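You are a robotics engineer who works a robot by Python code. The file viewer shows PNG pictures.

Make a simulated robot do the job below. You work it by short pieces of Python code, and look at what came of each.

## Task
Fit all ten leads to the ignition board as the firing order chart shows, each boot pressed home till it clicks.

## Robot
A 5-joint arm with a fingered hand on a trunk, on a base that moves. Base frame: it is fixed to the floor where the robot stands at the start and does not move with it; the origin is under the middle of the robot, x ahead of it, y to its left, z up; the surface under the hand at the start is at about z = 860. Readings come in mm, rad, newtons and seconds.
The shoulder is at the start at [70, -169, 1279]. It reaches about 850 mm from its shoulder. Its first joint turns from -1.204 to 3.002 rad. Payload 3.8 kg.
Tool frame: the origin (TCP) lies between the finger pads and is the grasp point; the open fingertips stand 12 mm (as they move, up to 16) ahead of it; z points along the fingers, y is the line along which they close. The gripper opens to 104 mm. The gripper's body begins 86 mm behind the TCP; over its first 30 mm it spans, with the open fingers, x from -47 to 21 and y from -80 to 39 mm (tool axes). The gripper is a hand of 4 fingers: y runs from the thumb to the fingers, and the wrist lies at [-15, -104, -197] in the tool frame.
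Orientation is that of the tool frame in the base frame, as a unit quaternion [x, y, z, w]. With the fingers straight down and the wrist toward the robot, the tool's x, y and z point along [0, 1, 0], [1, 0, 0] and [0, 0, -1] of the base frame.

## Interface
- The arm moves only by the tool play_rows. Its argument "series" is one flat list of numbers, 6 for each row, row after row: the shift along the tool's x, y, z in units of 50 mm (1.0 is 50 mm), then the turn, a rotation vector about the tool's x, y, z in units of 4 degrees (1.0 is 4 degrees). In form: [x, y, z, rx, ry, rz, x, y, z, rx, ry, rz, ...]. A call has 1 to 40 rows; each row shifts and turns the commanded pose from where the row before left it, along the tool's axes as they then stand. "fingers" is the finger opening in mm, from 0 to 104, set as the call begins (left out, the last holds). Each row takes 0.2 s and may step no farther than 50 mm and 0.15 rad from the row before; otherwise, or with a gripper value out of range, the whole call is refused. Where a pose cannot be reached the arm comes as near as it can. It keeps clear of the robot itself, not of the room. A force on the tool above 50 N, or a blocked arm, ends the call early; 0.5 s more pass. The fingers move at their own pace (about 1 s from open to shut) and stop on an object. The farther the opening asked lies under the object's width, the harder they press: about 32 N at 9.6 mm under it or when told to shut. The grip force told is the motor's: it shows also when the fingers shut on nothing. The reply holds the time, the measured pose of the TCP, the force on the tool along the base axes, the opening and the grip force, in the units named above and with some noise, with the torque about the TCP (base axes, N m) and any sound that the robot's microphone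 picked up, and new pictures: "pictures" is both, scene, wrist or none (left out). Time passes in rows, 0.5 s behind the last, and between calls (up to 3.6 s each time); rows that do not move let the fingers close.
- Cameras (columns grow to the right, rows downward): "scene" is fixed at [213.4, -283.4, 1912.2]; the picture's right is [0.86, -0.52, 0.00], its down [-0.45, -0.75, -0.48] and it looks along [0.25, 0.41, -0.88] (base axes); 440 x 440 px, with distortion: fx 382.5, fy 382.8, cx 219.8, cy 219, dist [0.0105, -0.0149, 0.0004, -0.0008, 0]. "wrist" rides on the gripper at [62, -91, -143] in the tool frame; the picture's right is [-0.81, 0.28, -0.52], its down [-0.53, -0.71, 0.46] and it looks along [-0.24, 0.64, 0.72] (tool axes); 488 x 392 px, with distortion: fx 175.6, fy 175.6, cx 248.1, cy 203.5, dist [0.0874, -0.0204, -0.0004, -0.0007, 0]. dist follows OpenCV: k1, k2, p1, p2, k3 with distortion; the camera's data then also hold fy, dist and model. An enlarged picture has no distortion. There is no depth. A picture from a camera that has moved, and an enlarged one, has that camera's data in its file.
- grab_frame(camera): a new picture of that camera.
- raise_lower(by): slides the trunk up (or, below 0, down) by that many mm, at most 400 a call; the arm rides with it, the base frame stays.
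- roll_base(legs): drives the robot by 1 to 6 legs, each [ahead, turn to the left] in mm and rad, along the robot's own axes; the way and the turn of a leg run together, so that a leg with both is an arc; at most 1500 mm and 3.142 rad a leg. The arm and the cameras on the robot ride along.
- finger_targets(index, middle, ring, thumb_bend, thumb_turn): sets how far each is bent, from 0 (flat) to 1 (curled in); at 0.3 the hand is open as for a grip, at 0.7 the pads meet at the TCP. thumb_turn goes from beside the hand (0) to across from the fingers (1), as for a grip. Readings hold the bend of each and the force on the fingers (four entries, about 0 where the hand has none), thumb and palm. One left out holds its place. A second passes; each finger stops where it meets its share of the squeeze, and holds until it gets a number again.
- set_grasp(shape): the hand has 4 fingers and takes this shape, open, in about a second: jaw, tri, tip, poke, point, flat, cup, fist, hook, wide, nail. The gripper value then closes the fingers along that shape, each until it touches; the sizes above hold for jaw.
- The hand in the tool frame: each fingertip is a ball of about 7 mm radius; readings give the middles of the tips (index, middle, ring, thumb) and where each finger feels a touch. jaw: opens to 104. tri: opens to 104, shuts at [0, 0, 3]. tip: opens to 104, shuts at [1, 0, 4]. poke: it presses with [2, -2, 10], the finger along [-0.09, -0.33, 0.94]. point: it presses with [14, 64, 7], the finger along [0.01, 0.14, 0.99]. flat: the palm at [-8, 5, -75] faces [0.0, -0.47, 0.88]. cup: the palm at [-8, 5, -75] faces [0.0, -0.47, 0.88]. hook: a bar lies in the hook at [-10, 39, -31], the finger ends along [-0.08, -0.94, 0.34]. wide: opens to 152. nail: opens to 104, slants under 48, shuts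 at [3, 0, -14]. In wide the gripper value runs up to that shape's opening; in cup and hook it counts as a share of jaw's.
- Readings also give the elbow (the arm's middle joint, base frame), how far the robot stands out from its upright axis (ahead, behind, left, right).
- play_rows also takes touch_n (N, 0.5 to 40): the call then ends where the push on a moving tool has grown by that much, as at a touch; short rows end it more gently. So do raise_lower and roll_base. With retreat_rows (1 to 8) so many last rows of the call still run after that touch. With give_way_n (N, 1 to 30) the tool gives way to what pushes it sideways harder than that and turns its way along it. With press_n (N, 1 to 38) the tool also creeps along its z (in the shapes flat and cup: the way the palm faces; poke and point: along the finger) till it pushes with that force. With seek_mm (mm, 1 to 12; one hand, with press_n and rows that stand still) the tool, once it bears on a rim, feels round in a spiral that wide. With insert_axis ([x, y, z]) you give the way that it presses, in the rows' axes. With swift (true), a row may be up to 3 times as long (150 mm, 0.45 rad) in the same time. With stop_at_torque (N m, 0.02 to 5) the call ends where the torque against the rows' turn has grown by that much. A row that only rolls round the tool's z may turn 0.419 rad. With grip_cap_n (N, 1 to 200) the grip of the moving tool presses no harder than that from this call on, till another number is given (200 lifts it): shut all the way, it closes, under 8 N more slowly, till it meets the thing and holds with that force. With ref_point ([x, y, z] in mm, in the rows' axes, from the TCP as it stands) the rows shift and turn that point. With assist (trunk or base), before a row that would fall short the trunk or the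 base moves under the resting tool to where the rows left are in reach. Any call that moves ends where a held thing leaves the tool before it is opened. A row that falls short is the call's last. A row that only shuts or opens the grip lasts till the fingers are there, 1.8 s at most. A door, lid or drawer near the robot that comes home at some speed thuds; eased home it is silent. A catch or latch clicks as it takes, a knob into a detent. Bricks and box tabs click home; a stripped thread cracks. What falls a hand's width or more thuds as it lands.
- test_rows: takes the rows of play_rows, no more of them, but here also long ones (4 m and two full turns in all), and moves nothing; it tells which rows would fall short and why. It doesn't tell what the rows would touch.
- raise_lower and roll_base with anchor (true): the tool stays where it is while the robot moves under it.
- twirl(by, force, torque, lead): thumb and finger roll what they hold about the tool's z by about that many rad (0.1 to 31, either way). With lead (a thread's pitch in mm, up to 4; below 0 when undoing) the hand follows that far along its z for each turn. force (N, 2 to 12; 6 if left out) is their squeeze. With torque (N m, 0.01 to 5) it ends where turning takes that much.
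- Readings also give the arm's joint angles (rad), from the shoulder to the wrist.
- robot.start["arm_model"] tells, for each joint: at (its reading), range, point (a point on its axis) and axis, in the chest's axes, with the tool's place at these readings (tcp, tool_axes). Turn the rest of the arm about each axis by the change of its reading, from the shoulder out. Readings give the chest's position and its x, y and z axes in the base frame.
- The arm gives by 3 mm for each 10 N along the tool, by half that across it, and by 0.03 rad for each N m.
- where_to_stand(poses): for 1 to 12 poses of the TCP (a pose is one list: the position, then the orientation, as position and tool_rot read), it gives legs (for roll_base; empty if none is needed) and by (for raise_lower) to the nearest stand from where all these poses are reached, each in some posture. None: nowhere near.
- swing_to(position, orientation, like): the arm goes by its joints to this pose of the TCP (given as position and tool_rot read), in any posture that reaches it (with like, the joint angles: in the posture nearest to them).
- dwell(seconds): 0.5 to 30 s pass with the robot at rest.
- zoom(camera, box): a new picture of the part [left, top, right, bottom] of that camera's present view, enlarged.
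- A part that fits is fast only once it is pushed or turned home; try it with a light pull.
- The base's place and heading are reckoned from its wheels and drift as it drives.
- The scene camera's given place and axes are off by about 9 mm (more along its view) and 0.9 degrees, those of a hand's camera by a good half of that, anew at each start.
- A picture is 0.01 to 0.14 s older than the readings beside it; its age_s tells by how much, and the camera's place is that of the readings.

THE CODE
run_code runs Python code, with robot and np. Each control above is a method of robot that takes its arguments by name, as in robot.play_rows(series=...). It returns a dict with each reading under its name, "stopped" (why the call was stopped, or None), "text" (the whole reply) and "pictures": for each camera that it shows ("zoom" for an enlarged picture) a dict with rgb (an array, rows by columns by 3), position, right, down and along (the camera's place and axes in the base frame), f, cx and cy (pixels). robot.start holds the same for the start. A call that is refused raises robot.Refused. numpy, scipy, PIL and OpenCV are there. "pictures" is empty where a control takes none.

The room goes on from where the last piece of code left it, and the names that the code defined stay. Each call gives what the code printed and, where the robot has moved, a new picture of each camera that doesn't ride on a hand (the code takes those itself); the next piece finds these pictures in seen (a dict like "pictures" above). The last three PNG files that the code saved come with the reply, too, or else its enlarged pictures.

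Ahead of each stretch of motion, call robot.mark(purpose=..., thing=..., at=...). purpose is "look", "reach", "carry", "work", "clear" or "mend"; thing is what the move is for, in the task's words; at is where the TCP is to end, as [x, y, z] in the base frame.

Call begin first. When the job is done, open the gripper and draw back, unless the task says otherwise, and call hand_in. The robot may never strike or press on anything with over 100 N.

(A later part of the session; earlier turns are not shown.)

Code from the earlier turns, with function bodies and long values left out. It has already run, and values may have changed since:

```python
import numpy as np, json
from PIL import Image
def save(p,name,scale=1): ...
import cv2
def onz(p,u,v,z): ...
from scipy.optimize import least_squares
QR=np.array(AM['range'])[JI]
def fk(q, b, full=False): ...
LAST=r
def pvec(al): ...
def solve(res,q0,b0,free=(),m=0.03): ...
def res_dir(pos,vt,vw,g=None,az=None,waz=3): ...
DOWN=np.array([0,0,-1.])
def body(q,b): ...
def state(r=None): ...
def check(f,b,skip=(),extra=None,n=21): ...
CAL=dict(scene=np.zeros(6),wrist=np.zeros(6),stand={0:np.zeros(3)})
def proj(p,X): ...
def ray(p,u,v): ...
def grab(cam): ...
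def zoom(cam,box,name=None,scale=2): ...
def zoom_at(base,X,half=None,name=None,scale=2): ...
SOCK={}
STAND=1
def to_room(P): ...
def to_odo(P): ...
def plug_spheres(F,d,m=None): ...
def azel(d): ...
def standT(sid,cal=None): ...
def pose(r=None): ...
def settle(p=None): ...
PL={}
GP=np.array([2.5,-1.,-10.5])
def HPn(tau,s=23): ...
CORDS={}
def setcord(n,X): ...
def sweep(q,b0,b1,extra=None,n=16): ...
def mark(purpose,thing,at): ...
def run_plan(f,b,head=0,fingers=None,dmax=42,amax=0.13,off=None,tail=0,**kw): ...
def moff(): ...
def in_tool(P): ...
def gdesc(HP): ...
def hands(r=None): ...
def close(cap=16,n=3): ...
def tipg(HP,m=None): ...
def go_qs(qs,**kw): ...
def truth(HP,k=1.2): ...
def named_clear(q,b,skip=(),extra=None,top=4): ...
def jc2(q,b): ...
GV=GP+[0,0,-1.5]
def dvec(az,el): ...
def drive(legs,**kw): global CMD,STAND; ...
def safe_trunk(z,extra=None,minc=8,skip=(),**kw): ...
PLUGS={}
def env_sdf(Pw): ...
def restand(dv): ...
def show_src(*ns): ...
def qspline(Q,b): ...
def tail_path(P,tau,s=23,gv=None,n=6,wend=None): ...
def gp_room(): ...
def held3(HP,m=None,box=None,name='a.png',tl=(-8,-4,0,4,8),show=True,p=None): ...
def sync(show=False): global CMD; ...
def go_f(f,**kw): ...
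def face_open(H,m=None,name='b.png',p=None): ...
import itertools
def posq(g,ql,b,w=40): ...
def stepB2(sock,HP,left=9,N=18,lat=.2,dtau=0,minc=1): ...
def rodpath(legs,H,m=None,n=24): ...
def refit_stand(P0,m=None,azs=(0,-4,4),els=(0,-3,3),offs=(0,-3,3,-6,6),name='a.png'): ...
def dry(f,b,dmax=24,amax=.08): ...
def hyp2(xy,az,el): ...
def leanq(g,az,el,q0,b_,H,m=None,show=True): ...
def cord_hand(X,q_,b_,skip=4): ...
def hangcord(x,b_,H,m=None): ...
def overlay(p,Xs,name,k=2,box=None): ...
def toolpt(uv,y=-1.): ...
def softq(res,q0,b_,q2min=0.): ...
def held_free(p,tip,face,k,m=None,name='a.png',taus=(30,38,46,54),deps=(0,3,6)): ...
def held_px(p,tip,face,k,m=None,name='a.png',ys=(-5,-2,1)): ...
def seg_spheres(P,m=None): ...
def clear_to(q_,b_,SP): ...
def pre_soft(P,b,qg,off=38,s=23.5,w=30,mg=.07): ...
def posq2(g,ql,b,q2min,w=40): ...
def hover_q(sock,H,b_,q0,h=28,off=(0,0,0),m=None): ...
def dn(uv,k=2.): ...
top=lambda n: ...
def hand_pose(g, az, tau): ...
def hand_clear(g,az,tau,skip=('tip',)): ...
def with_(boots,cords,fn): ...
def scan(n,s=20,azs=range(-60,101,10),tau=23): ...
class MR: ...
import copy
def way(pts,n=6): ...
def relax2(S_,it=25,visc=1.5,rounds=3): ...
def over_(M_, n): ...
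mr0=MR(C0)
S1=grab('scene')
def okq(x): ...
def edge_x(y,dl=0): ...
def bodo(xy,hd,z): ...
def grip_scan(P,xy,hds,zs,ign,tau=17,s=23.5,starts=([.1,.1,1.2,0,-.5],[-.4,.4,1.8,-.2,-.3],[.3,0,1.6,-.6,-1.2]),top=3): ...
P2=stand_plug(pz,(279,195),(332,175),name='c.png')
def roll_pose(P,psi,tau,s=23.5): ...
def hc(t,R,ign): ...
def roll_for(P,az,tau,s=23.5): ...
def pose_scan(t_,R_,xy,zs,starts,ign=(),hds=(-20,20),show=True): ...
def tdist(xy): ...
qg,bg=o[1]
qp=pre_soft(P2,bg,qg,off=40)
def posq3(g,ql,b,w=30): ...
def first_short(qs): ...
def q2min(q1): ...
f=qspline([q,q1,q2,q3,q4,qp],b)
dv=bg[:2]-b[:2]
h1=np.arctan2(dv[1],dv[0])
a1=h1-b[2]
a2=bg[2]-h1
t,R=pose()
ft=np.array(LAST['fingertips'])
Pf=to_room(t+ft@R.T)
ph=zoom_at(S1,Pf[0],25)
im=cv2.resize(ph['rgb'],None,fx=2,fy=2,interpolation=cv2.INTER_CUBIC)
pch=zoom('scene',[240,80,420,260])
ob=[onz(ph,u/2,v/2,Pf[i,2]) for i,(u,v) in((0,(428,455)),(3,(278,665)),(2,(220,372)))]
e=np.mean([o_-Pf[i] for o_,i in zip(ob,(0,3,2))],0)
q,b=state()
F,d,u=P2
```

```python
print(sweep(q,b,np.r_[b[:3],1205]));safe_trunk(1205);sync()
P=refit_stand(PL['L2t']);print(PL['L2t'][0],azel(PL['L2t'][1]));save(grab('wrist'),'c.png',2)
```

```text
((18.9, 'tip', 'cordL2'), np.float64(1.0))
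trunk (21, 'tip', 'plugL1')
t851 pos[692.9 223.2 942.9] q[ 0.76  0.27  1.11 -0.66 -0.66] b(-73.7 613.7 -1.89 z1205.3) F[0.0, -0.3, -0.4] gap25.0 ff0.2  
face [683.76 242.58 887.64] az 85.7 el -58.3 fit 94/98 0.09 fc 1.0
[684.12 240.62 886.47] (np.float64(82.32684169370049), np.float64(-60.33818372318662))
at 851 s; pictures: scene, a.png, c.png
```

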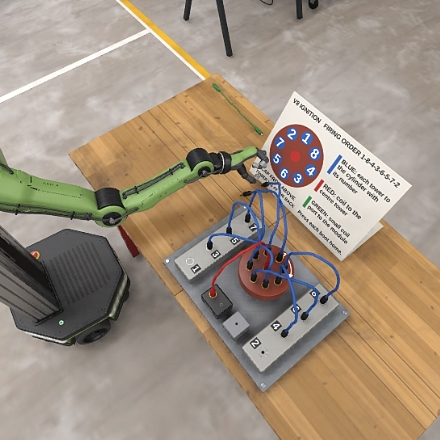

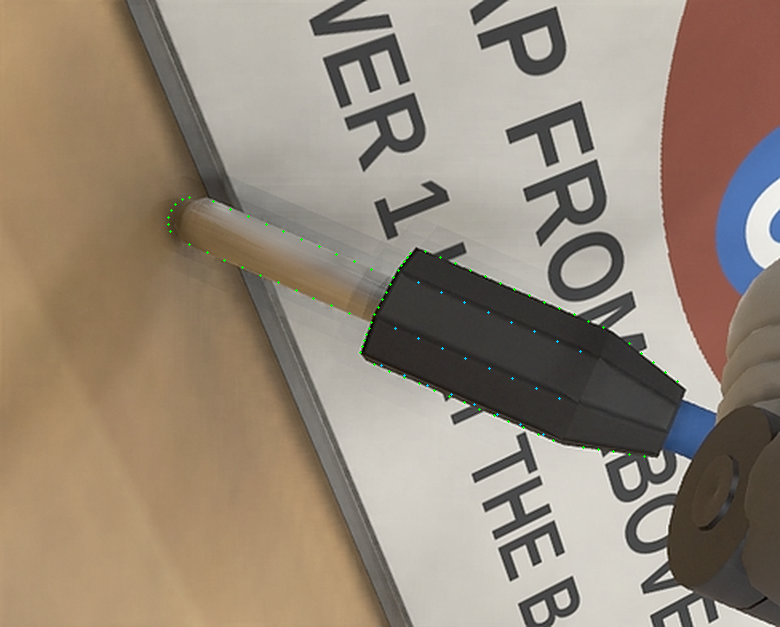

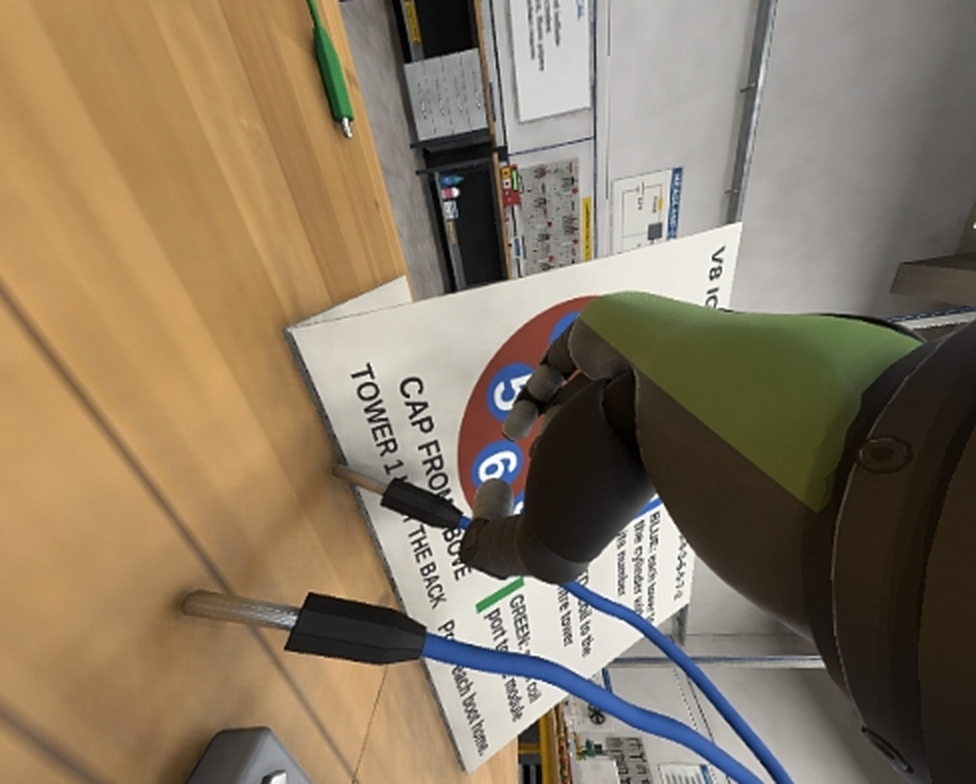

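```python
pw=grab('wrist')
def tri(pa,ua,pb_,ub):
    o1,v1=ray(pa,*ua);o2,v2=ray(pb_,*ub);k=np.linalg.lstsq(np.c_[v1,-v2],o2-o1,rcond=None)[0];A,B=o1+v1*k[0],o2+v2*k[1];print('  miss %.1f'%np.linalg.norm(A-B));return (A+B)/2
c0=tri(pw,(143,165),pch,(22,220.5));c1=tri(pw,(370,112),pch,(132,27.5));c2_=onz(pw,234,385,860);print(c0,c1,c2_,env_sdf(np.array([c0,c1,c2_]))['chart'])
nch=np.cross(c1-c0,np.array([748,-98,c0[2]])-c0);nch/=np.linalg.norm(nch);nch*=-np.sign(nch[0]);print(nch)
P1b=refit_stand(PL['L1t'],name='b.png');print(PL['L1t'][0])
qs=tail_path(P,17,23.5,gv=GV+[0,0,-.5]);q,b=state()
for x in qs[-3:]:
    s_,nm=body(x,b);dd=(to_room(s_[:,:3])-c0)@nch-s_[:,3];print('chart gap %.1f'%dd.min(),nm[dd.argmin()],clear_to(x,b,seg_spheres(P1b)))
go_qs(qs,dry=True)
```

```text
miss 0.3
  miss 1.8
[682.82 326.29 865.3 ] [ 830.04  344.86 1123.43] [ 754.04 -115.6   860.  ] [ 4.18 -3.82 24.7 ]
[-0.86 -0.13  0.5 ]
face [613.33 243.65 885.46] az 107.2 el -55.3 fit 87/89 0.09 fc 1.0
[611.45 243.34 885.2 ]
[ 0.77  0.27  1.06 -0.65 -0.65] [  5.7 -10.   34.6] tau 15 dy 0.00 [(11, 'tip', 'cordL2'), (12, 'tip', 'plugL1')]
[ 0.78  0.28  1.01 -0.63 -0.64] [ 1.9 -3.5 22.9] tau 16 dy 0.01 [(4, 'thumb', 'plugL1'), (5, 'tip', 'cordL2')]
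[ 0.8   0.28  0.96 -0.61 -0.64] [ 0.  -0.2 12.7] tau 16 dy 0.01 [(-1, 'thumb', 'plugL1'), (3, 'tip', 'cordL2')]
[ 0.82  0.28  0.91 -0.58 -0.63] [ 0.  -0.1  5.4] tau 17 dy 0.00 [(-1, 'thumb', 'plugL1'), (1, 'curl', 'cordL2')]
[ 0.83  0.28  0.87 -0.57 -0.63] [ 0.  -0.   1.4] tau 17 dy 0.00 [(-2, 'curl', 'cordL2'), (-1, 'thumb', 'plugL1')]
[ 0.84  0.28  0.86 -0.56 -0.63] [-0.  0.  0.] tau 17 dy -0.00 [(-3, 'curl', 'cordL2'), (-1, 'thumb', 'plugL1')]
res 0.0 [-53. -39.] [-57. -43.]
chart gap 6.9 tip (-0.9, 'thumb')
chart gap 4.4 tip (-1.6, 'thumb')
chart gap 3.5 tip (-1.7, 'thumb')
6 every row is in reach
at 851 s; pictures: scene, b.png
```

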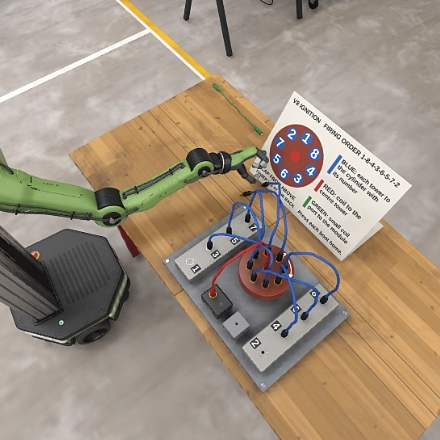

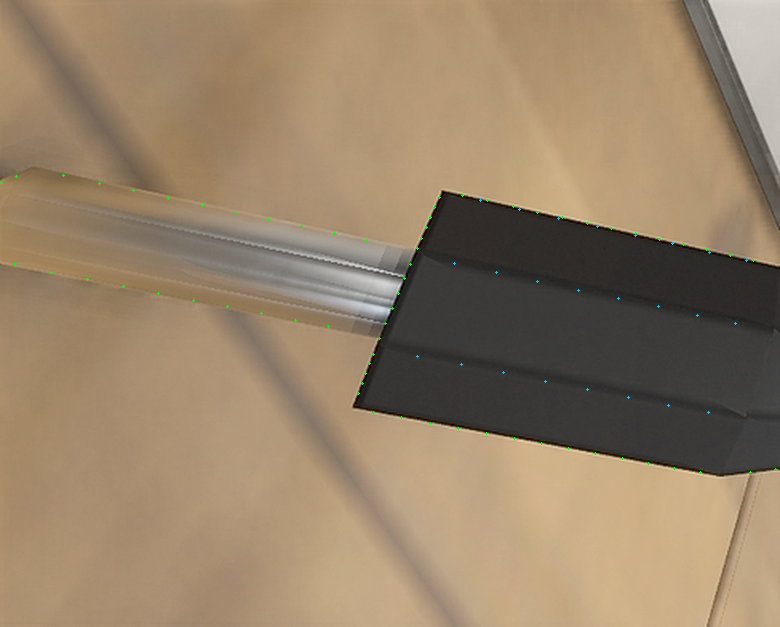

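```python
dS=PL['L2t'][1]*.7+P[1]*.3;dS/=np.linalg.norm(dS);Pm=(P[0]-P[1]*15+dS*15,dS,P[2])
qs=tail_path(Pm,17,24.5,gv=GV+[0,0,-.3]);q,b=state()
for x in qs[-2:]:
    s_,nm=body(x,b);dd=(to_room(s_[:,:3])-c0)@nch-s_[:,3];print('chart gap %.1f'%dd.min(),nm[dd.argmin()],clear_to(x,b,seg_spheres(P1b)))
mark('reach',"lead 2's free boot",fk(qs[-1],b)[0]);r=go_qs(qs,touch_n=3);hands();settle()
P2b=refit_stand(Pm,azs=(0,),offs=(0,-2,2));H=in_tool(P2b);print(gdesc(H));print(gdesc(in_tool(Pm)))
save(zoom('scene',[225,150,305,230]),'b.png',2)
```

```text
[ 0.77  0.27  1.07 -0.64 -0.66] [  5.2 -10.1  34. ] tau 16 dy 0.01 [(11, 'tip', 'cordL2'), (12, 'tip', 'plugL1')]
[ 0.77  0.28  1.02 -0.61 -0.65] [ 1.7 -3.5 22.5] tau 17 dy 0.01 [(3, 'thumb', 'plugL1'), (5, 'tip', 'cordL2')]
[ 0.78  0.28  0.97 -0.58 -0.65] [ 0.  -0.2 12.5] tau 17 dy 0.01 [(-2, 'thumb', 'plugL1'), (3, 'tip', 'cordL2')]
[ 0.8   0.29  0.93 -0.55 -0.65] [ 0.  -0.1  5.3] tau 17 dy 0.00 [(-2, 'thumb', 'plugL1'), (2, 'curl', 'cordL2')]
[ 0.81  0.29  0.9  -0.53 -0.64] [ 0.  -0.   1.3] tau 17 dy 0.00 [(-2, 'thumb', 'plugL1'), (-1, 'curl', 'cordL2')]
[ 0.81  0.29  0.89 -0.53 -0.64] [-0.  0.  0.] tau 17 dy -0.00 [(-2, 'curl', 'cordL2'), (-2, 'thumb', 'plugL1')]
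res 0.0 [-53. -39.] [-55. -41.]
chart gap 5.8 tip (-2.6, 'thumb')
chart gap 5.0 tip (-2.6, 'thumb')
t854 pos[699.8 194.7 902.8] q[ 0.81  0.29  0.89 -0.53 -0.65] b(-73.5 613.7 -1.89 z1205.3) F[0.9, 0.1, 0.3] gap25.0 ff0.0  
   rows 6 err [ 0.4 -0.9  0.9] [-0.   0.1 -0.1]
  tips [1.9, 19.6, -13.0] [1.9, -20.6, -14.3] ff [0.0, 0.1, 0.0, 0.0, 0.0, 0.1] touch None M [0.0, -0.03, 0.01]
face [685.13 239.14 887.05] az 82.6 el -59.6 fit 80/89 0.10 fc 1.0
s 23.6 axis-GP [-0.3  1.2  1. ] mid -0.5 tau 17.0 dy 0.008
s 24.7 axis-GP [ 0.6  1.7 -1.9] mid -0.5 tau 16.9 dy 0.001
at 854 s; pictures: scene, a.png, b.png
```

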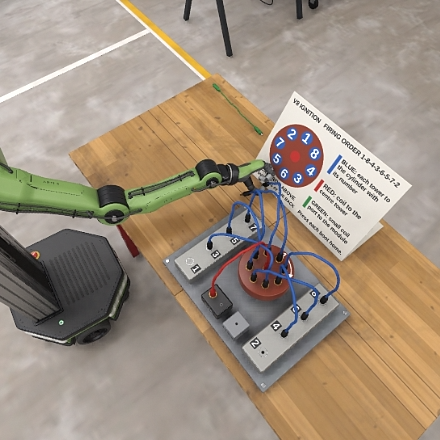

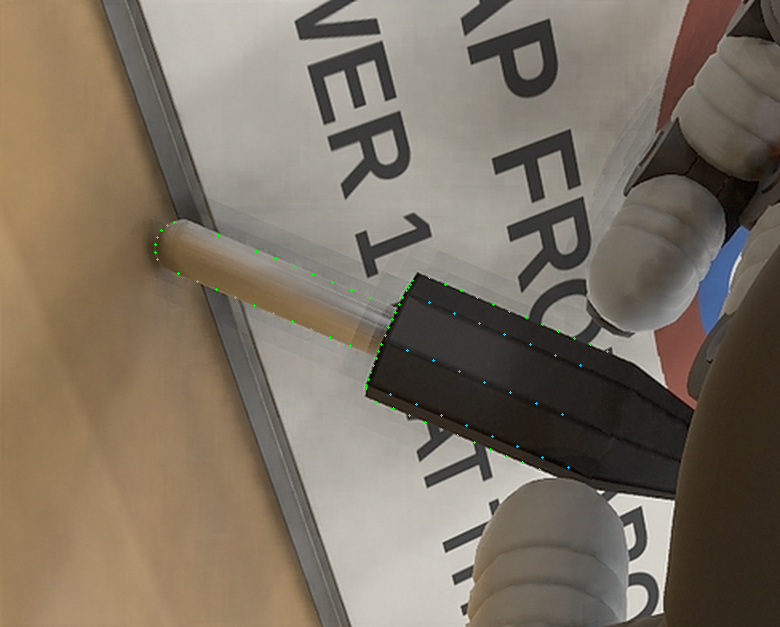

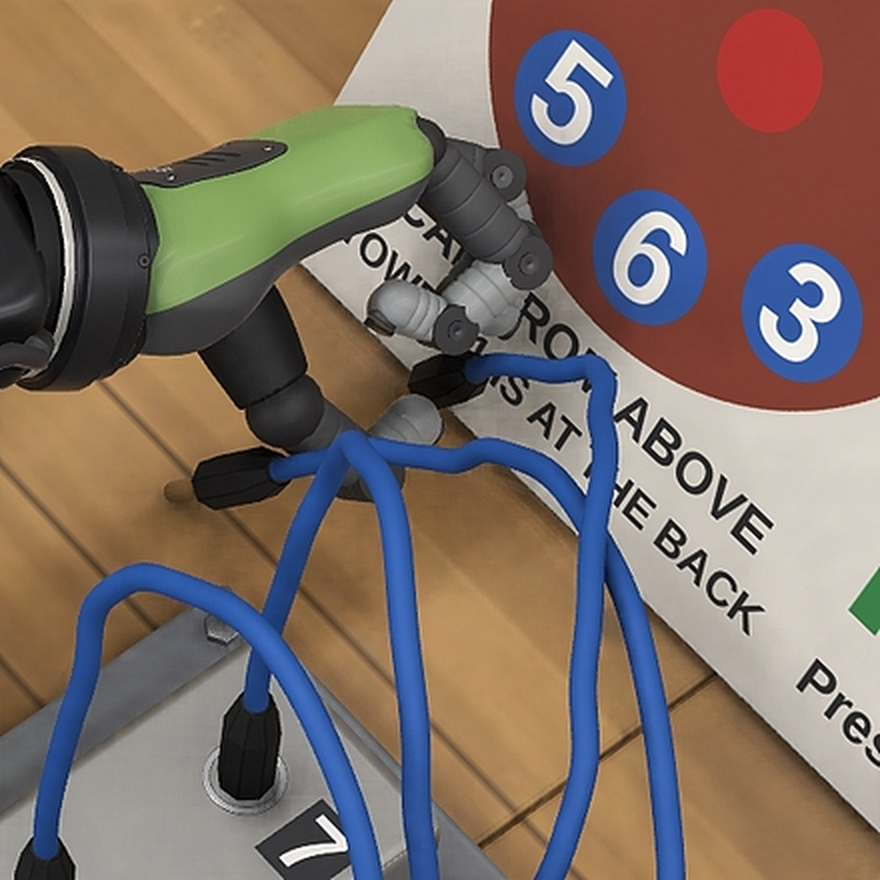

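```python
def nudge(dv,w=30,**kw):
    sync();q,b=state();tm,Rm=fk(q,b);g=tm+Rm@GP+Rm@np.array(dv,float)
    x=least_squares(lambda x:np.r_[fk(x,b)[0]+fk(x,b)[1]@GP-g,w*(x-q)],q).x;r=go_qs([x],**kw);settle();return r
r=nudge([.4,1.0,3.1],touch_n=3)
P2c=refit_stand(P2b,azs=(0,),offs=(0,-2,2));H=in_tool(P2c);print(gdesc(H));print(gdesc(in_tool(P2b)))
```

```text
t854 pos[701.1 193.9 900.3] q[ 0.82  0.28  0.86 -0.51 -0.65] b(-73.4 613.6 -1.89 z1205.3) F[-0.5, 0.3, 0.4] gap25.0 ff0.0  
   rows 1 err [-0.2 -0.6  0.1] [-0.  -0.1 -0.2]
face [685.55 240.35 887.5 ] az 79.3 el -59.4 fit 82/88 0.12 fc 1.0
s 22.6 axis-GP [ 0.8  0.6 -2.5] mid -0.5 tau 17.9 dy 0.035
s 22.3 axis-GP [ 0.4  0.3 -1.3] mid -0.5 tau 17.1 dy 0.009
at 855 s; pictures: scene, a.png
```

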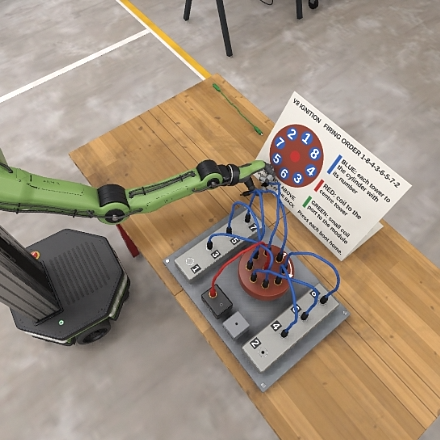

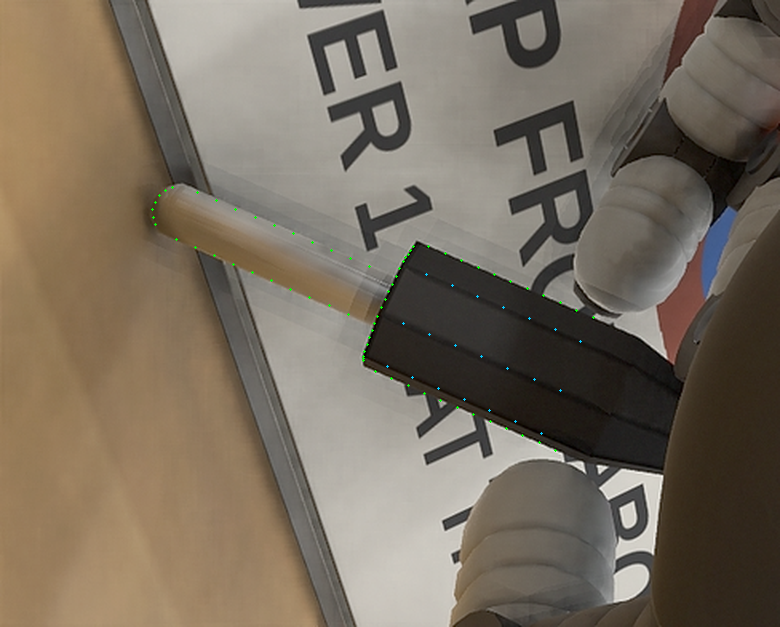

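```python
r=close(16,5);settle();HP=held3((H[0]+[.3,-.5,-1.],H[1],H[2]),tl=(-4,0,4),show=True);face_open(HP)
```

```text
t857 pos[701.2 193.7 900.1] q[ 0.82  0.29  0.86 -0.51 -0.65] b(-73.5 613.6 -1.89 z1205.3) F[0.2, -0.2, 0.1] gap9.6 ff15.8  ['mean force: [-0.2, 0.13, 0.1]']
  tips [2.9, 10.6, -13.6] [3.2, -13.3, -15.3] ff [13.6, 0.1, 0.1, 0.0, 13.2, 0.0] touch [[4.1, 7.7, -15.1], [2.7, -8.8, -15.6]] M [-0.02, 0.0, -0.01]
-4 s 23.2 axis-GP [ 1.5  0.6 -4.7] mid -1.4 tau 17.5 dy 0.029 tip [54.68  1.1   0.81] kinds [(18, 20), (19, 26), (0, 10), (5, 7), (19, 19)] rms 0.078 sc 53.9
0 s 23.2 axis-GP [ 1.5  0.6 -4.7] mid -1.4 tau 17.5 dy 0.029 tip [54.68  1.11  0.82] kinds [(18, 20), (19, 26), (0, 10), (5, 7), (19, 19)] rms 0.078 sc 52.2
4 s 23.0 axis-GP [ 1.5  0.6 -4.6] mid -1.4 tau 18.6 dy 0.041 tip [54.26  1.81  1.79] kinds [(18, 20), (20, 26), (0, 10), (4, 7), (19, 19)] rms 0.082 sc 51.9
held s 23.1 axis-GP [ 1.5  0.6 -4.7] mid -1.4 tau 17.9 dy 0.033 tip [54.54  1.34  1.14] n 3
face opens -5.6 (model -5.8) shift 0.08 rms 0.054 n 45
at 857 s; pictures: scene, a.png, b.png
```

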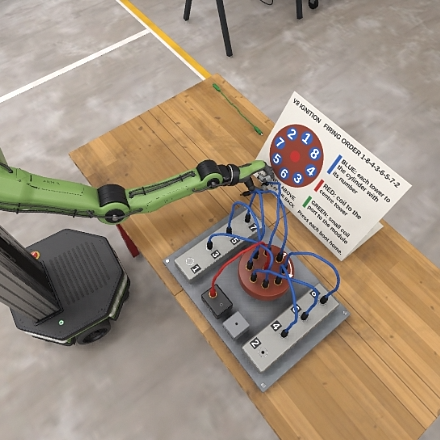

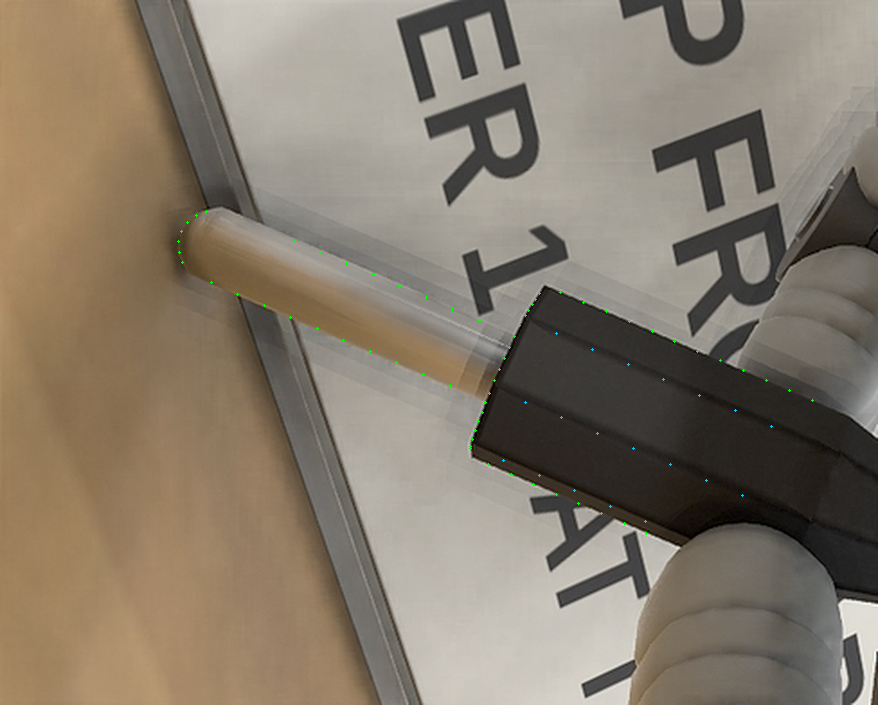

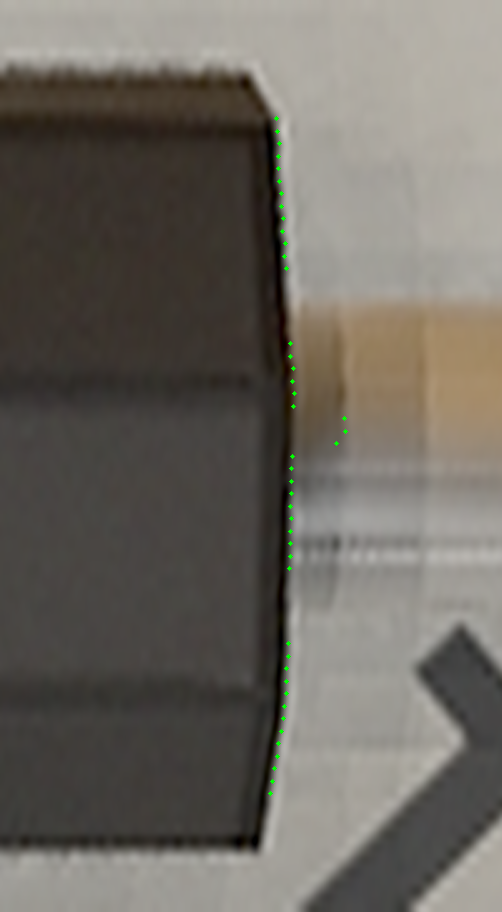

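```python
XL2=CORDS['L2'].copy();setcord('L2',None);PLUGS.pop('L2');q,b=state();bxy=to_room(np.r_[b[:2],0])[:2];print(bxy,np.degrees(b[2]+CAL['stand'][STAND][2]))
def ins_scan2(sock,xy,hds,zs,starts=([.8,.2,.8,-.5,-.7],[.3,.8,1.,-.5,0.],[-.3,.3,1.6,0,-.9]),top=3,s=23,m=None,steps=((17,30),(17,9),(17,-9),(22,-22),(23,-33)),ign=()):
    out=[]
    for hd,z in itertools.product(hds,zs):
        b_=bodo(xy,hd,z)
        for q0 in starts:
            qq=q0;C_=[];L=[];ok=True
            for ta,h in steps:
                H=HPn(ta,s);qq,_,e=solve(res_dir(to_odo(sock)+[0,0,h],H[1],DOWN,g=tipg(H,m)),qq,b_,m=.06);ok=e<1 and okq(qq) and qq[2]>.35
                if not ok: break
                L.append(round(azel(fk(qq,b_)[1][:,2])[0]));C_.append([c for c in named_clear(qq,b_,(),None,30) if c[2] not in ign and not(c[1] in('tip','finger') and c[0]>6 and c[2] in('cap','bankL','bankR','coil','mod'))][0])
            if ok: out.append((min(C_),hd,z,qq,L,b_,jc2(qq,b_)));break
    out.sort(key=lambda x:-min(x[0][0],12)-x[6]/20)
    for c,hd,z,qq,L,b_,sv in out[:top]: print('     hd',hd,'z',z,qq,'zaz',L,c,'sv%.0f'%sv)
    return out
for dxy in((0,0),(20,-10),(25,-50),(30,-100),(-100,-100),(-150,-200),(-200,-300)):
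    print('stand',(bxy+dxy).round());o=ins_scan2(SOCK['c2'],bxy+dxy,range(-50,31,10),(1050,1100,1150,1200,1260,1320))
```

```text
[-100.8   609.51] 0.2768360324689727
stand [-101.  610.]
     hd -30 z 1050 [ 1.19  0.38  0.72 -0.68 -1.17] zaz [-91, -91, -91, -92, -92] (6, 'thenar', 'mod') sv59
     hd -20 z 1200 [ 0.88  0.58  0.68 -0.41 -0.94] zaz [-91, -91, -90, -93, -93] (6, 'thenar', 'mod') sv57
     hd -30 z 1100 [ 1.12  0.38  0.67 -0.57 -1.15] zaz [-91, -90, -90, -92, -92] (6, 'thenar', 'mod') sv56
stand [-81. 600.]
     hd -30 z 1100 [ 1.01  0.4   0.89 -0.69 -1.1 ] zaz [-92, -91, -91, -93, -93] (6, 'thenar', 'mod') sv80
     hd -30 z 1050 [ 1.08  0.4   0.93 -0.8  -1.13] zaz [-92, -92, -92, -93, -93] (6, 'thenar', 'mod') sv80
     hd -20 z 1200 [ 0.74  0.61  0.89 -0.52 -0.86] zaz [-92, -91, -91, -93, -94] (6, 'thenar', 'mod') sv78
stand [-76. 560.]
     hd -30 z 1150 [ 0.81  0.38  1.11 -0.71 -1.05] zaz [-89, -89, -89, -90, -91] (6, 'thenar', 'mod') sv102
     hd -30 z 1100 [ 0.88  0.39  1.16 -0.84 -1.06] zaz [-90, -90, -90, -91, -92] (6, 'thenar', 'mod') sv100
     hd -30 z 1050 [ 0.96  0.39  1.19 -0.94 -1.09] zaz [-91, -90, -90, -92, -92] (6, 'thenar', 'mod') sv98
stand [-71. 510.]
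     hd -40 z 1100 [ 0.87  0.12  1.27 -0.88 -1.24] zaz [-85, -85, -85, -86, -86] (7, 'thenar', 'mod') sv108
     hd -40 z 1150 [ 0.8   0.12  1.21 -0.76 -1.23] zaz [-85, -85, -84, -86, -86] (7, 'thenar', 'mod') sv106
     hd -40 z 1200 [ 0.75  0.12  1.12 -0.63 -1.23] zaz [-84, -84, -84, -85, -86] (7, 'thenar', 'mod') sv101
stand [-201.  510.]
     hd -20 z 1100 [ 0.98  0.42  0.94 -0.72 -1.08] zaz [-82, -82, -82, -84, -84] (7, 'thenar', 'mod') sv85
     hd -20 z 1050 [ 1.06  0.42  0.97 -0.82 -1.11] zaz [-83, -83, -83, -84, -84] (7, 'thenar', 'mod') sv84
     hd -30 z 1050 [ 1.2   0.2   0.74 -0.69 -1.24] zaz [-80, -80, -80, -81, -81] (8, 'thenar', 'bankR') sv63
stand [-251.  410.]
     hd -20 z 1150 [ 0.86  0.27  1.06 -0.69 -1.14] zaz [-73, -73, -72, -74, -74] (7, 'thenar', 'bankR') sv104
     hd -20 z 1100 [ 0.92  0.27  1.12 -0.81 -1.15] zaz [-74, -73, -73, -75, -75] (7, 'thenar', 'bankR') sv103
     hd -20 z 1050 [ 1.    0.27  1.15 -0.91 -1.17] zaz [-74, -74, -74, -75, -75] (7, 'thenar', 'bankR') sv100
stand [-301.  310.]
     hd -20 z 1100 [ 0.92  0.11  1.16 -0.83 -1.25] zaz [-64, -64, -64, -65, -65] (9, 'thenar', 'bankR') sv108
     hd -20 z 1150 [ 0.86  0.1   1.1  -0.71 -1.25] zaz [-64, -64, -64, -65, -65] (9, 'thenar', 'bankR') sv107
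     hd -20 z 1050 [ 1.    0.11  1.19 -0.94 -1.26] zaz [-64, -64, -64, -65, -66] (9, 'thenar', 'bankR') sv105
at 857 s; pictures: none, as the robot has not moved
```

```python
print(np.degrees(b[2]),b[3],'note: headings below are odometry headings')
o=ins_scan2(SOCK['c2'],bxy,(-30,-24,-18,-12,-6,-2),(1205,1260),top=20)
print('L1t');grip_scan(PL['L1t'],bxy,(-20,-10,-2,10,20),(1150,1205,1260,1320),('cordL1','plugL1'),starts=([.8,.2,1.2,-.5,-.7],),top=20)
print('c1');o=ins_scan2(SOCK['c1'],bxy,(-30,-20,-10,-2,10),(1205,1260,1320),top=20)
```

```text
-1.8852934287850105 1205.3 note: headings below are odometry headings
     hd -18 z 1205 [ 0.83  0.62  0.7  -0.41 -0.9 ] zaz [-92, -91, -90, -93, -93] (6, 'thenar', 'mod') sv58
     hd -6 z 1260 [ 0.56  0.85  0.66 -0.27 -0.58] zaz [-90, -88, -87, -92, -92] (6, 'thenar', 'mod') sv49
     hd -2 z 1260 [ 0.42  0.95  0.7  -0.27 -0.43] zaz [-88, -86, -85, -92, -92] (6, 'thenar', 'mod') sv47
     hd -12 z 1205 [ 0.7   0.76  0.8  -0.46 -0.73] zaz [-93, -92, -91, -94, -95] (5, 'thenar', 'mod') sv63
     hd -24 z 1205 [ 0.97  0.48  0.55 -0.33 -1.04] zaz [-91, -90, -90, -92, -92] (6, 'thenar', 'mod') sv43
     hd -12 z 1260 [ 0.73  0.72  0.57 -0.24 -0.78] zaz [-90, -89, -88, -92, -92] (6, 'thenar', 'mod') sv43
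     hd -6 z 1205 [ 0.54  0.91  0.86 -0.5  -0.53] zaz [-94, -93, -91, -96, -96] (5, 'thenar', 'mod') sv57
     hd -2 z 1205 [ 0.41  1.01  0.89 -0.52 -0.37] zaz [-96, -93, -90, -97, -97] (5, 'thenar', 'mod') sv46
     hd -18 z 1260 [ 0.91  0.58  0.38 -0.14 -0.96] zaz [-90, -89, -89, -91, -92] (6, 'thenar', 'mod') sv22
L1t
     hd 20 z 1150 [ 0.71  0.77  1.2  -1.53 -0.32] z [-109.  -47.] sv77 (30, 'tip', 'table')
     hd 20 z 1205 [ 0.62  0.74  1.15 -1.41 -0.26] z [-108.  -47.] sv73 (30, 'tip', 'table')
     hd 20 z 1260 [ 0.55  0.71  1.08 -1.24 -0.21] z [-104.  -48.] sv69 (30, 'tip', 'plate')
     hd 20 z 1320 [ 0.48  0.68  0.98 -1.02 -0.18] z [-98. -49.] sv65 (29, 'tip', 'plate')
     hd 10 z 1150 [ 0.76  0.57  1.27 -1.39 -0.48] z [-92. -50.] sv85 (28, 'tip', 'plate')
     hd 10 z 1205 [ 0.67  0.55  1.21 -1.25 -0.43] z [-91. -51.] sv84 (28, 'tip', 'plate')
     hd 10 z 1260 [ 0.61  0.53  1.13 -1.08 -0.41] z [-88. -51.] sv82 (27, 'tip', 'plate')
     hd 10 z 1320 [ 0.56  0.51  0.99 -0.85 -0.4 ] z [-83. -51.] sv78 (26, 'tip', 'plate')
     hd -2 z 1150 [ 0.84  0.31  1.21 -1.22 -0.68] z [-77. -52.] sv91 (25, 'tip', 'plate')
     hd -2 z 1205 [ 0.77  0.3   1.14 -1.08 -0.66] z [-76. -52.] sv90 (25, 'tip', 'plate')
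     hd -2 z 1260 [ 0.72  0.29  1.03 -0.91 -0.65] z [-75. -52.] sv87 (25, 'tip', 'plate')
     hd -2 z 1320 [ 0.71  0.27  0.84 -0.69 -0.66] z [-73. -52.] sv73 (25, 'tip', 'plate')
     hd -10 z 1150 [ 0.9   0.14  1.12 -1.12 -0.8 ] z [-70. -52.] sv88 (24, 'tip', 'plate')
     hd -10 z 1205 [ 0.84  0.14  1.03 -0.97 -0.79] z [-70. -52.] sv86 (24, 'tip', 'plate')
     hd -10 z 1260 [ 0.81  0.13  0.9  -0.8  -0.79] z [-69. -52.] sv78 (24, 'tip', 'plate')
     hd -10 z 1320 [ 0.83  0.12  0.64 -0.56 -0.79] z [-68. -52.] sv53 (24, 'tip', 'plate')
     hd -20 z 1150 [ 0.99 -0.06  0.93 -0.98 -0.92] z [-64. -51.] sv74 (23, 'tip', 'plate')
     hd -20 z 1205 [ 0.95 -0.05  0.82 -0.82 -0.92] z [-64. -51.] sv67 (23, 'tip', 'plate')
     hd -20 z 1260 [ 0.95 -0.05  0.61 -0.63 -0.92] z [-64. -51.] sv48 (23, 'tip', 'plate')
c1
     hd 10 z 1320 [-0.62  1.22  0.94  1.25 -0.39] zaz [17, 13, 10, 8, 6] (21, 'thenar', 'bankL') sv101
     hd -2 z 1260 [-0.55  1.37  1.33  0.89 -0.24] zaz [9, 6, 2, 0, -3] (30, 'thenar', 'bankL') sv95
     hd -2 z 1320 [-0.51  1.17  1.42  0.56 -0.31] zaz [-2, -7, -11, -15, -18] (32, 'thenar', 'bankL') sv68
     hd -30 z 1205 [ 0.27  0.09  1.94 -0.96 -1.23] zaz [-71, -71, -71, -72, -72] (11, 'thenar', 'bankL') sv87
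     hd -30 z 1260 [ 0.2   0.08  1.82 -0.77 -1.23] zaz [-71, -70, -70, -72, -72] (11, 'thenar', 'bankL') sv86
     hd -30 z 1320 [ 0.16  0.08  1.66 -0.57 -1.24] zaz [-70, -70, -70, -71, -71] (11, 'thenar', 'bankL') sv85
     hd -20 z 1205 [ 0.14  0.43  2.04 -0.97 -0.87] zaz [-71, -70, -69, -71, -71] (11, 'thenar', 'bankL') sv71
     hd -2 z 1205 [-0.98  2.14  2.15 -1.45  1.31] zaz [-84, -84, -84, -84, -84] (15, 'finger', 'bootc3') sv48
     hd -10 z 1320 [-0.25  0.79  1.78 -0.3  -0.51] zaz [-32, -39, -42, -51, -53] (22, 'thenar', 'bankL') sv42
     hd -20 z 1320 [ 0.02  0.37  1.76 -0.55 -0.93] zaz [-65, -64, -64, -67, -67] (10, 'thenar', 'bankL') sv75
     hd -20 z 1260 [ 0.06  0.41  1.92 -0.76 -0.89] zaz [-68, -67, -66, -69, -69] (10, 'thenar', 'bankL') sv73
     hd 10 z 1260 [-1.08  1.85  2.06 -1.55  1.32] zaz [-98, -94, -92, -93, -92] (11, 'finger', 'bootc3') sv36
     hd 10 z 1205 [-0.54  1.43  2.12 -1.71  0.72] zaz [-108, -104, -101, -104, -102] (5, 'finger', 'bootc3') sv21
at 857 s; pictures: none, as the robot has not moved
```

```python
def posd(g,dpref,ql,b,H,wd=80,w=15):
    B_=standT(STAND)[0]
    def f_(x): t_,R_=fk(x,b);return np.r_[to_room(t_+R_@GP)-np.array(g,float),wd*(B_@R_@H[1]-dpref),(x-ql)*w,1000*min(0,x[1]-q2min(x[0]))]
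    return least_squares(f_,np.clip(ql,QR[:,0]+.081,QR[:,1]-.081),bounds=(QR[:,0]+.08,QR[:,1]-.08)).x
def show(f,b,H,EX,n=11):
    B_=standT(STAND)[0]
    for s in np.linspace(0,1,n): x=f(s);t_,R_=fk(x,b);print('%.2f'%s,to_room(t_+R_@GP).round(0),x,'z',round(azel(B_@R_[:,2])[0]),'d',np.round(azel(B_@R_@H[1])),named_clear(x,b,(),EX,2))
sock=SOCK['c2'];sync();q,b=state();EX=plug_spheres(HP[0],HP[1]);b2=b.copy();b2[2]=np.radians(-15.5);g0=gp_room()
qa=posd(g0+[-3,6,45],dvec(85,-60),q,b,HP);qb=posd([640,250,1040],dvec(90,-60),qa,b,HP);qc=posd([540,262,1070],dvec(100,-62),qb,b,HP);qi=posd([450,268,1072],dvec(110,-66),qc,b,HP)
f=qspline([q,qa,qb,qc,qi],b);show(f,b,HP,EX,13);print('turn',sweep(qi,b,b2,EX),to_room(fk(qi,b2)[0]+fk(qi,b2)[1]@GP))
qh=hover_q(sock,truth(HP),b2,[.75,.7,.8,-.45,-.8],30,(-3,2,0))
qd=posd([295,30,1075],dvec(170,-78),qi,b2,HP);qe=posd([312,-95,1060],dvec(-150,-82),(qd+qh)/2,b2,HP);qf=posd([368,-172,1030],DOWN,qh,b2,HP)
f2=qspline([qi,qd,qe,qf,qh],b2);show(f2,b2,HP,EX,15)
```

```text
0.00 [683. 226. 906.] [ 0.82  0.29  0.86 -0.51 -0.65] z -53 d [ 79. -60.] [(-1, 'thumb', 'plugL1'), (2, 'plug', 'table')]
0.08 [683. 230. 935.] [ 0.85  0.28  0.93 -0.64 -0.67] z -55 d [ 83. -60.] [(13, 'thumb', 'plugL1'), (15, 'tip', 'chart')]
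0.17 [679. 235. 964.] [ 0.87  0.28  1.01 -0.77 -0.68] z -56 d [ 85. -60.] [(30, 'tip', 'chart'), (33, 'thumb', 'cordL1')]
0.25 [672. 240. 992.] [ 0.88  0.29  1.11 -0.89 -0.68] z -57 d [ 87. -60.] [(40, 'tip', 'cordL1'), (50, 'tip', 'chart')]
0.33 [ 659.  245. 1018.] [ 0.88  0.29  1.22 -1.02 -0.68] z -58 d [ 88. -60.] [(48, 'tip', 'cordL1'), (71, 'finger', 'chart')]
0.42 [ 642.  250. 1039.] [ 0.87  0.29  1.33 -1.14 -0.68] z -60 d [ 89. -60.] [(59, 'tip', 'cordL1'), (91, 'plug', 'plugL1')]
0.50 [ 620.  254. 1053.] [ 0.85  0.3   1.44 -1.26 -0.68] z -61 d [ 91. -60.] [(73, 'tip', 'cordL1'), (93, 'tip', 'cordL7')]
0.58 [ 595.  257. 1062.] [ 0.83  0.31  1.56 -1.38 -0.68] z -64 d [ 94. -61.] [(86, 'elbow', 'table'), (86, 'tip', 'cordL1')]
0.67 [ 567.  260. 1067.] [ 0.8   0.33  1.68 -1.5  -0.69] z -66 d [ 97. -61.] [(79, 'elbow', 'table'), (99, 'plug', 'cordL1')]
0.75 [ 538.  262. 1070.] [ 0.76  0.34  1.79 -1.6  -0.69] z -69 d [100. -62.] [(72, 'elbow', 'table'), (111, 'tip', 'cordL1')]
0.83 [ 509.  264. 1072.] [ 0.72  0.36  1.9  -1.7  -0.7 ] z -71 d [103. -63.] [(66, 'elbow', 'table'), (116, 'tip', 'cordL5c')]
0.92 [ 480.  266. 1072.] [ 0.68  0.38  2.02 -1.78 -0.71] z -72 d [106. -65.] [(62, 'elbow', 'table'), (123, 'tip', 'cordL5c')]
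1.00 [ 450.  268. 1072.] [ 0.63  0.41  2.13 -1.86 -0.72] z -74 d [110. -66.] [(60, 'elbow', 'table'), (127, 'elbow', 'plate')]
turn ((58.2, 'tip', 'cordL3c'), np.float64(1.0)) [ 354.58  147.69 1071.93]
hover [ 0.77  0.72  0.93 -0.57 -0.89] 0.0 [-94. -18.] sv75 [(19, 'finger', 'cordL4c'), (30, 'wrist', 'cordRc'), (38, 'finger', 'bootc4')]
0.00 [ 355.  148. 1072.] [ 0.63  0.41  2.13 -1.86 -0.72] z -87 d [ 96. -66.] [(58, 'tip', 'cordL3c'), (92, 'finger', 'cordL5c')]
0.07 [ 335.  116. 1070.] [ 0.58  0.5   2.13 -1.83 -0.75] z -91 d [106. -71.] [(47, 'tip', 'cordL3c'), (95, 'plug', 'bootc3')]
0.14 [ 317.   87. 1071.] [ 0.53  0.59  2.13 -1.79 -0.79] z -94 d [122. -75.] [(52, 'finger', 'cordL3c'), (84, 'tip', 'cordRc')]
0.21 [ 304.   60. 1073.] [ 0.49  0.67  2.12 -1.73 -0.81] z -95 d [144. -77.] [(60, 'tip', 'cordRc'), (62, 'finger', 'cordL3c')]
0.29 [ 296.   33. 1075.] [ 0.45  0.74  2.08 -1.66 -0.81] z -96 d [164. -77.] [(41, 'tip', 'cordRc'), (76, 'finger', 'cordL3c')]
0.36 [ 293.    6. 1075.] [ 0.42  0.8   2.03 -1.57 -0.8 ] z -97 d [179. -77.] [(25, 'finger', 'cordRc'), (86, 'plug', 'bootcoil')]
0.43 [ 296.  -23. 1073.] [ 0.39  0.85  1.95 -1.45 -0.78] z -97 d [-171.  -78.] [(14, 'finger', 'cordRc'), (84, 'plug', 'bootcoil')]
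0.50 [ 301.  -52. 1068.] [ 0.39  0.88  1.86 -1.33 -0.75] z -96 d [-164.  -79.] [(16, 'finger', 'cordRc'), (88, 'plug', 'bootcoil')]
0.57 [ 308.  -80. 1063.] [ 0.4   0.89  1.75 -1.21 -0.73] z -96 d [-159.  -80.] [(22, 'palm', 'cordRc'), (91, 'finger', 'bootcoil')]
0.64 [ 317. -107. 1058.] [ 0.44  0.88  1.63 -1.1  -0.72] z -96 d [-154.  -83.] [(36, 'palm', 'cordRc'), (86, 'plug', 'mod')]
0.71 [ 330. -130. 1053.] [ 0.5   0.85  1.5  -0.99 -0.73] z -95 d [-151.  -85.] [(45, 'palm', 'cordRc'), (78, 'plug', 'mod')]
0.79 [ 345. -149. 1046.] [ 0.57  0.82  1.36 -0.89 -0.76] z -94 d [-149.  -88.] [(45, 'cuff', 'cordRc'), (71, 'plug', 'bankR')]
0.86 [ 361. -165. 1037.] [ 0.65  0.78  1.22 -0.79 -0.8 ] z -93 d [-146.  -89.] [(41, 'cuff', 'cordRc'), (50, 'finger', 'cordL4c')]
0.93 [ 374. -179. 1023.] [ 0.71  0.75  1.08 -0.69 -0.84] z -93 d [ 28. -90.] [(31, 'finger', 'cordL4c'), (41, 'cuff', 'cordRc')]
1.00 [ 382. -192. 1005.] [ 0.77  0.72  0.93 -0.57 -0.89] z -92 d [ -3. -90.] [(19, 'finger', 'cordL4c'), (30, 'plug', 'bankR')]
at 857 s; pictures: scene
```

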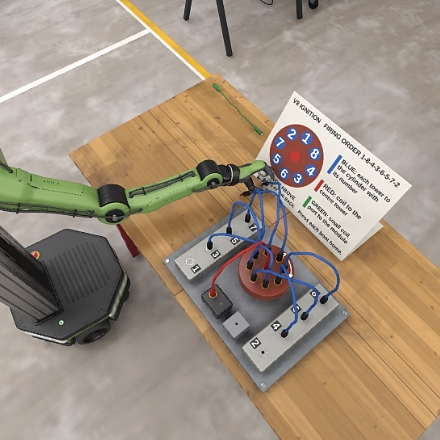

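```python
pa=rodpath([('q',f,b),('b',qi,b,b2),('q',f2,b2)],HP,n=16);mA=copy.deepcopy(mr0);oA=mA.move('L2',[(p_[0],p_[1]) for p_ in pa],show=0,step=4)
ML=[(np.abs(M@p_[2]),np.linalg.norm(M),np.linalg.norm(F_)) for (F_,M),p_ in zip(oA,pa)];print(np.round(ML[::4],1).tolist())
ok=run_plan(f,b,off=moff(),dmax=28,amax=.1,dry=True)
if ok and max(m_[0] for m_ in ML[3:])<24:
    mark('carry','lead 2 to cylinder 2',fk(qh,b2)[0]);r=go_f(f,dmax=28,amax=.1);hands()
    drive([[0,(b2[2]-state()[1][2])*1.012]]);hands();sync()
    save(grab('wrist'),'c.png',2);save(zoom('scene',[150,150,350,350]),'b.png',2)
```

```text
[[4.9, 7.8, 0.1], [3.0, 7.6, 0.1], [8.9, 11.6, 0.1], [12.9, 13.5, 0.1], [24.7, 25.0, 0.2], [16.5, 17.4, 0.1], [11.4, 12.9, 0.1], [9.4, 12.6, 0.1], [8.9, 15.0, 0.1], [2.0, 21.5, 0.1], [7.5, 22.0, 0.1], [17.2, 26.4, 0.2], [22.9, 26.7, 0.2]]
14 every row is in reach
at 857 s; pictures: scene
```

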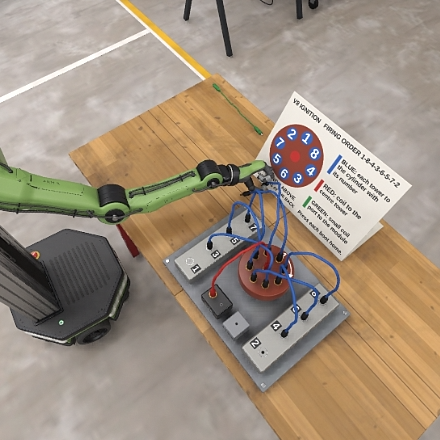

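```python
qc=posd([545,256,1062],dvec(100,-60),qb,b,HP);qi=posd([455,260,1060],dvec(110,-62),qc,b,HP)
f=qspline([q,qa,qb,qc,qi],b);qd=posd([292,28,1072],dvec(170,-78),qi,b2,HP);qe=posd([308,-95,1058],dvec(-150,-82),(qd+qh)/2,b2,HP);f2=qspline([qi,qd,qe,qf,qh],b2)
print(qi,check(lambda s:f(.1+.9*s),b,(),EX),sweep(qi,b,b2,EX),check(f2,b2,(),EX))
pa=rodpath([('q',f,b),('b',qi,b,b2),('q',f2,b2)],HP,n=16);mA=copy.deepcopy(mr0);oA=mA.move('L2',[(p_[0],p_[1]) for p_ in pa],show=0,step=4)
ML=[(np.abs(M@p_[2]),np.linalg.norm(M),np.linalg.norm(F_)) for (F_,M),p_ in zip(oA,pa)];print(np.round(ML[::4],1).tolist())
ok=run_plan(f,b,off=moff(),dmax=28,amax=.1,dry=True)
if ok and max(m_[0] for m_ in ML[3:30])<22:
    mark('carry','lead 2 to cylinder 2',fk(qh,b2)[0]);r=go_f(f,dmax=28,amax=.1);hands()
    drive([[0,(b2[2]-state()[1][2])*1.012]]);hands();sync()
    save(grab('wrist'),'c.png',2);save(zoom('scene',[150,150,350,350]),'b.png',2)
```

```text
[ 0.66  0.41  2.05 -1.89 -0.67] (((17.0, 'thumb', 'plugL1'), np.float64(0.0)), np.float64(0.12)) ((42.1, 'tip', 'cordL3c'), np.float64(1.0)) (((14.5, 'finger', 'cordRc'), np.float64(0.45)), np.float64(0.12))
[[4.9, 7.8, 0.1], [3.0, 7.7, 0.1], [8.2, 10.9, 0.1], [9.1, 9.5, 0.1], [15.8, 16.2, 0.1], [8.7, 9.5, 0.1], [5.2, 6.8, 0.1], [4.2, 7.2, 0.1], [4.4, 10.0, 0.1], [1.6, 21.4, 0.1], [7.8, 22.5, 0.1], [17.7, 27.4, 0.2], [22.9, 26.7, 0.2]]
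14 every row is in reach
t860 pos[ 471.8  236.1 1054.8] q[ 0.66  0.41  2.05 -1.89 -0.67] b(-73.6 613.6 -1.89 z1205.3) F[0.1, 0.0, 0.0] gap9.7 ff16.0  
   rows 14 err [-0.   1.6  0.3] [0.  0.3 0.2]
  tips [2.9, 10.6, -13.6] [3.2, -13.3, -15.3] ff [13.1, 0.1, 0.0, 0.0, 12.8, 0.0] touch [[4.2, 7.1, -14.6], [3.0, -8.7, -16.1]] M [-0.01, 0.01, 0.0]
t861 pos[ 367.4  117.4 1055.2] q[ 0.66  0.41  2.05 -1.89 -0.67] b(-73.3 613.9 -15.59 z1205.3) F[-0.5, 0.4, 0.0] gap9.7 ff16.0  
  tips [2.9, 10.6, -13.6] [3.2, -13.3, -15.3] ff [13.1, 0.0, 0.0, 0.1, 13.1, 0.0] touch [[3.9, 5.5, -15.7], [3.1, -9.0, -17.4]] M [-0.01, 0.02, 0.02]
at 861 s; pictures: scene, c.png, b.png
```

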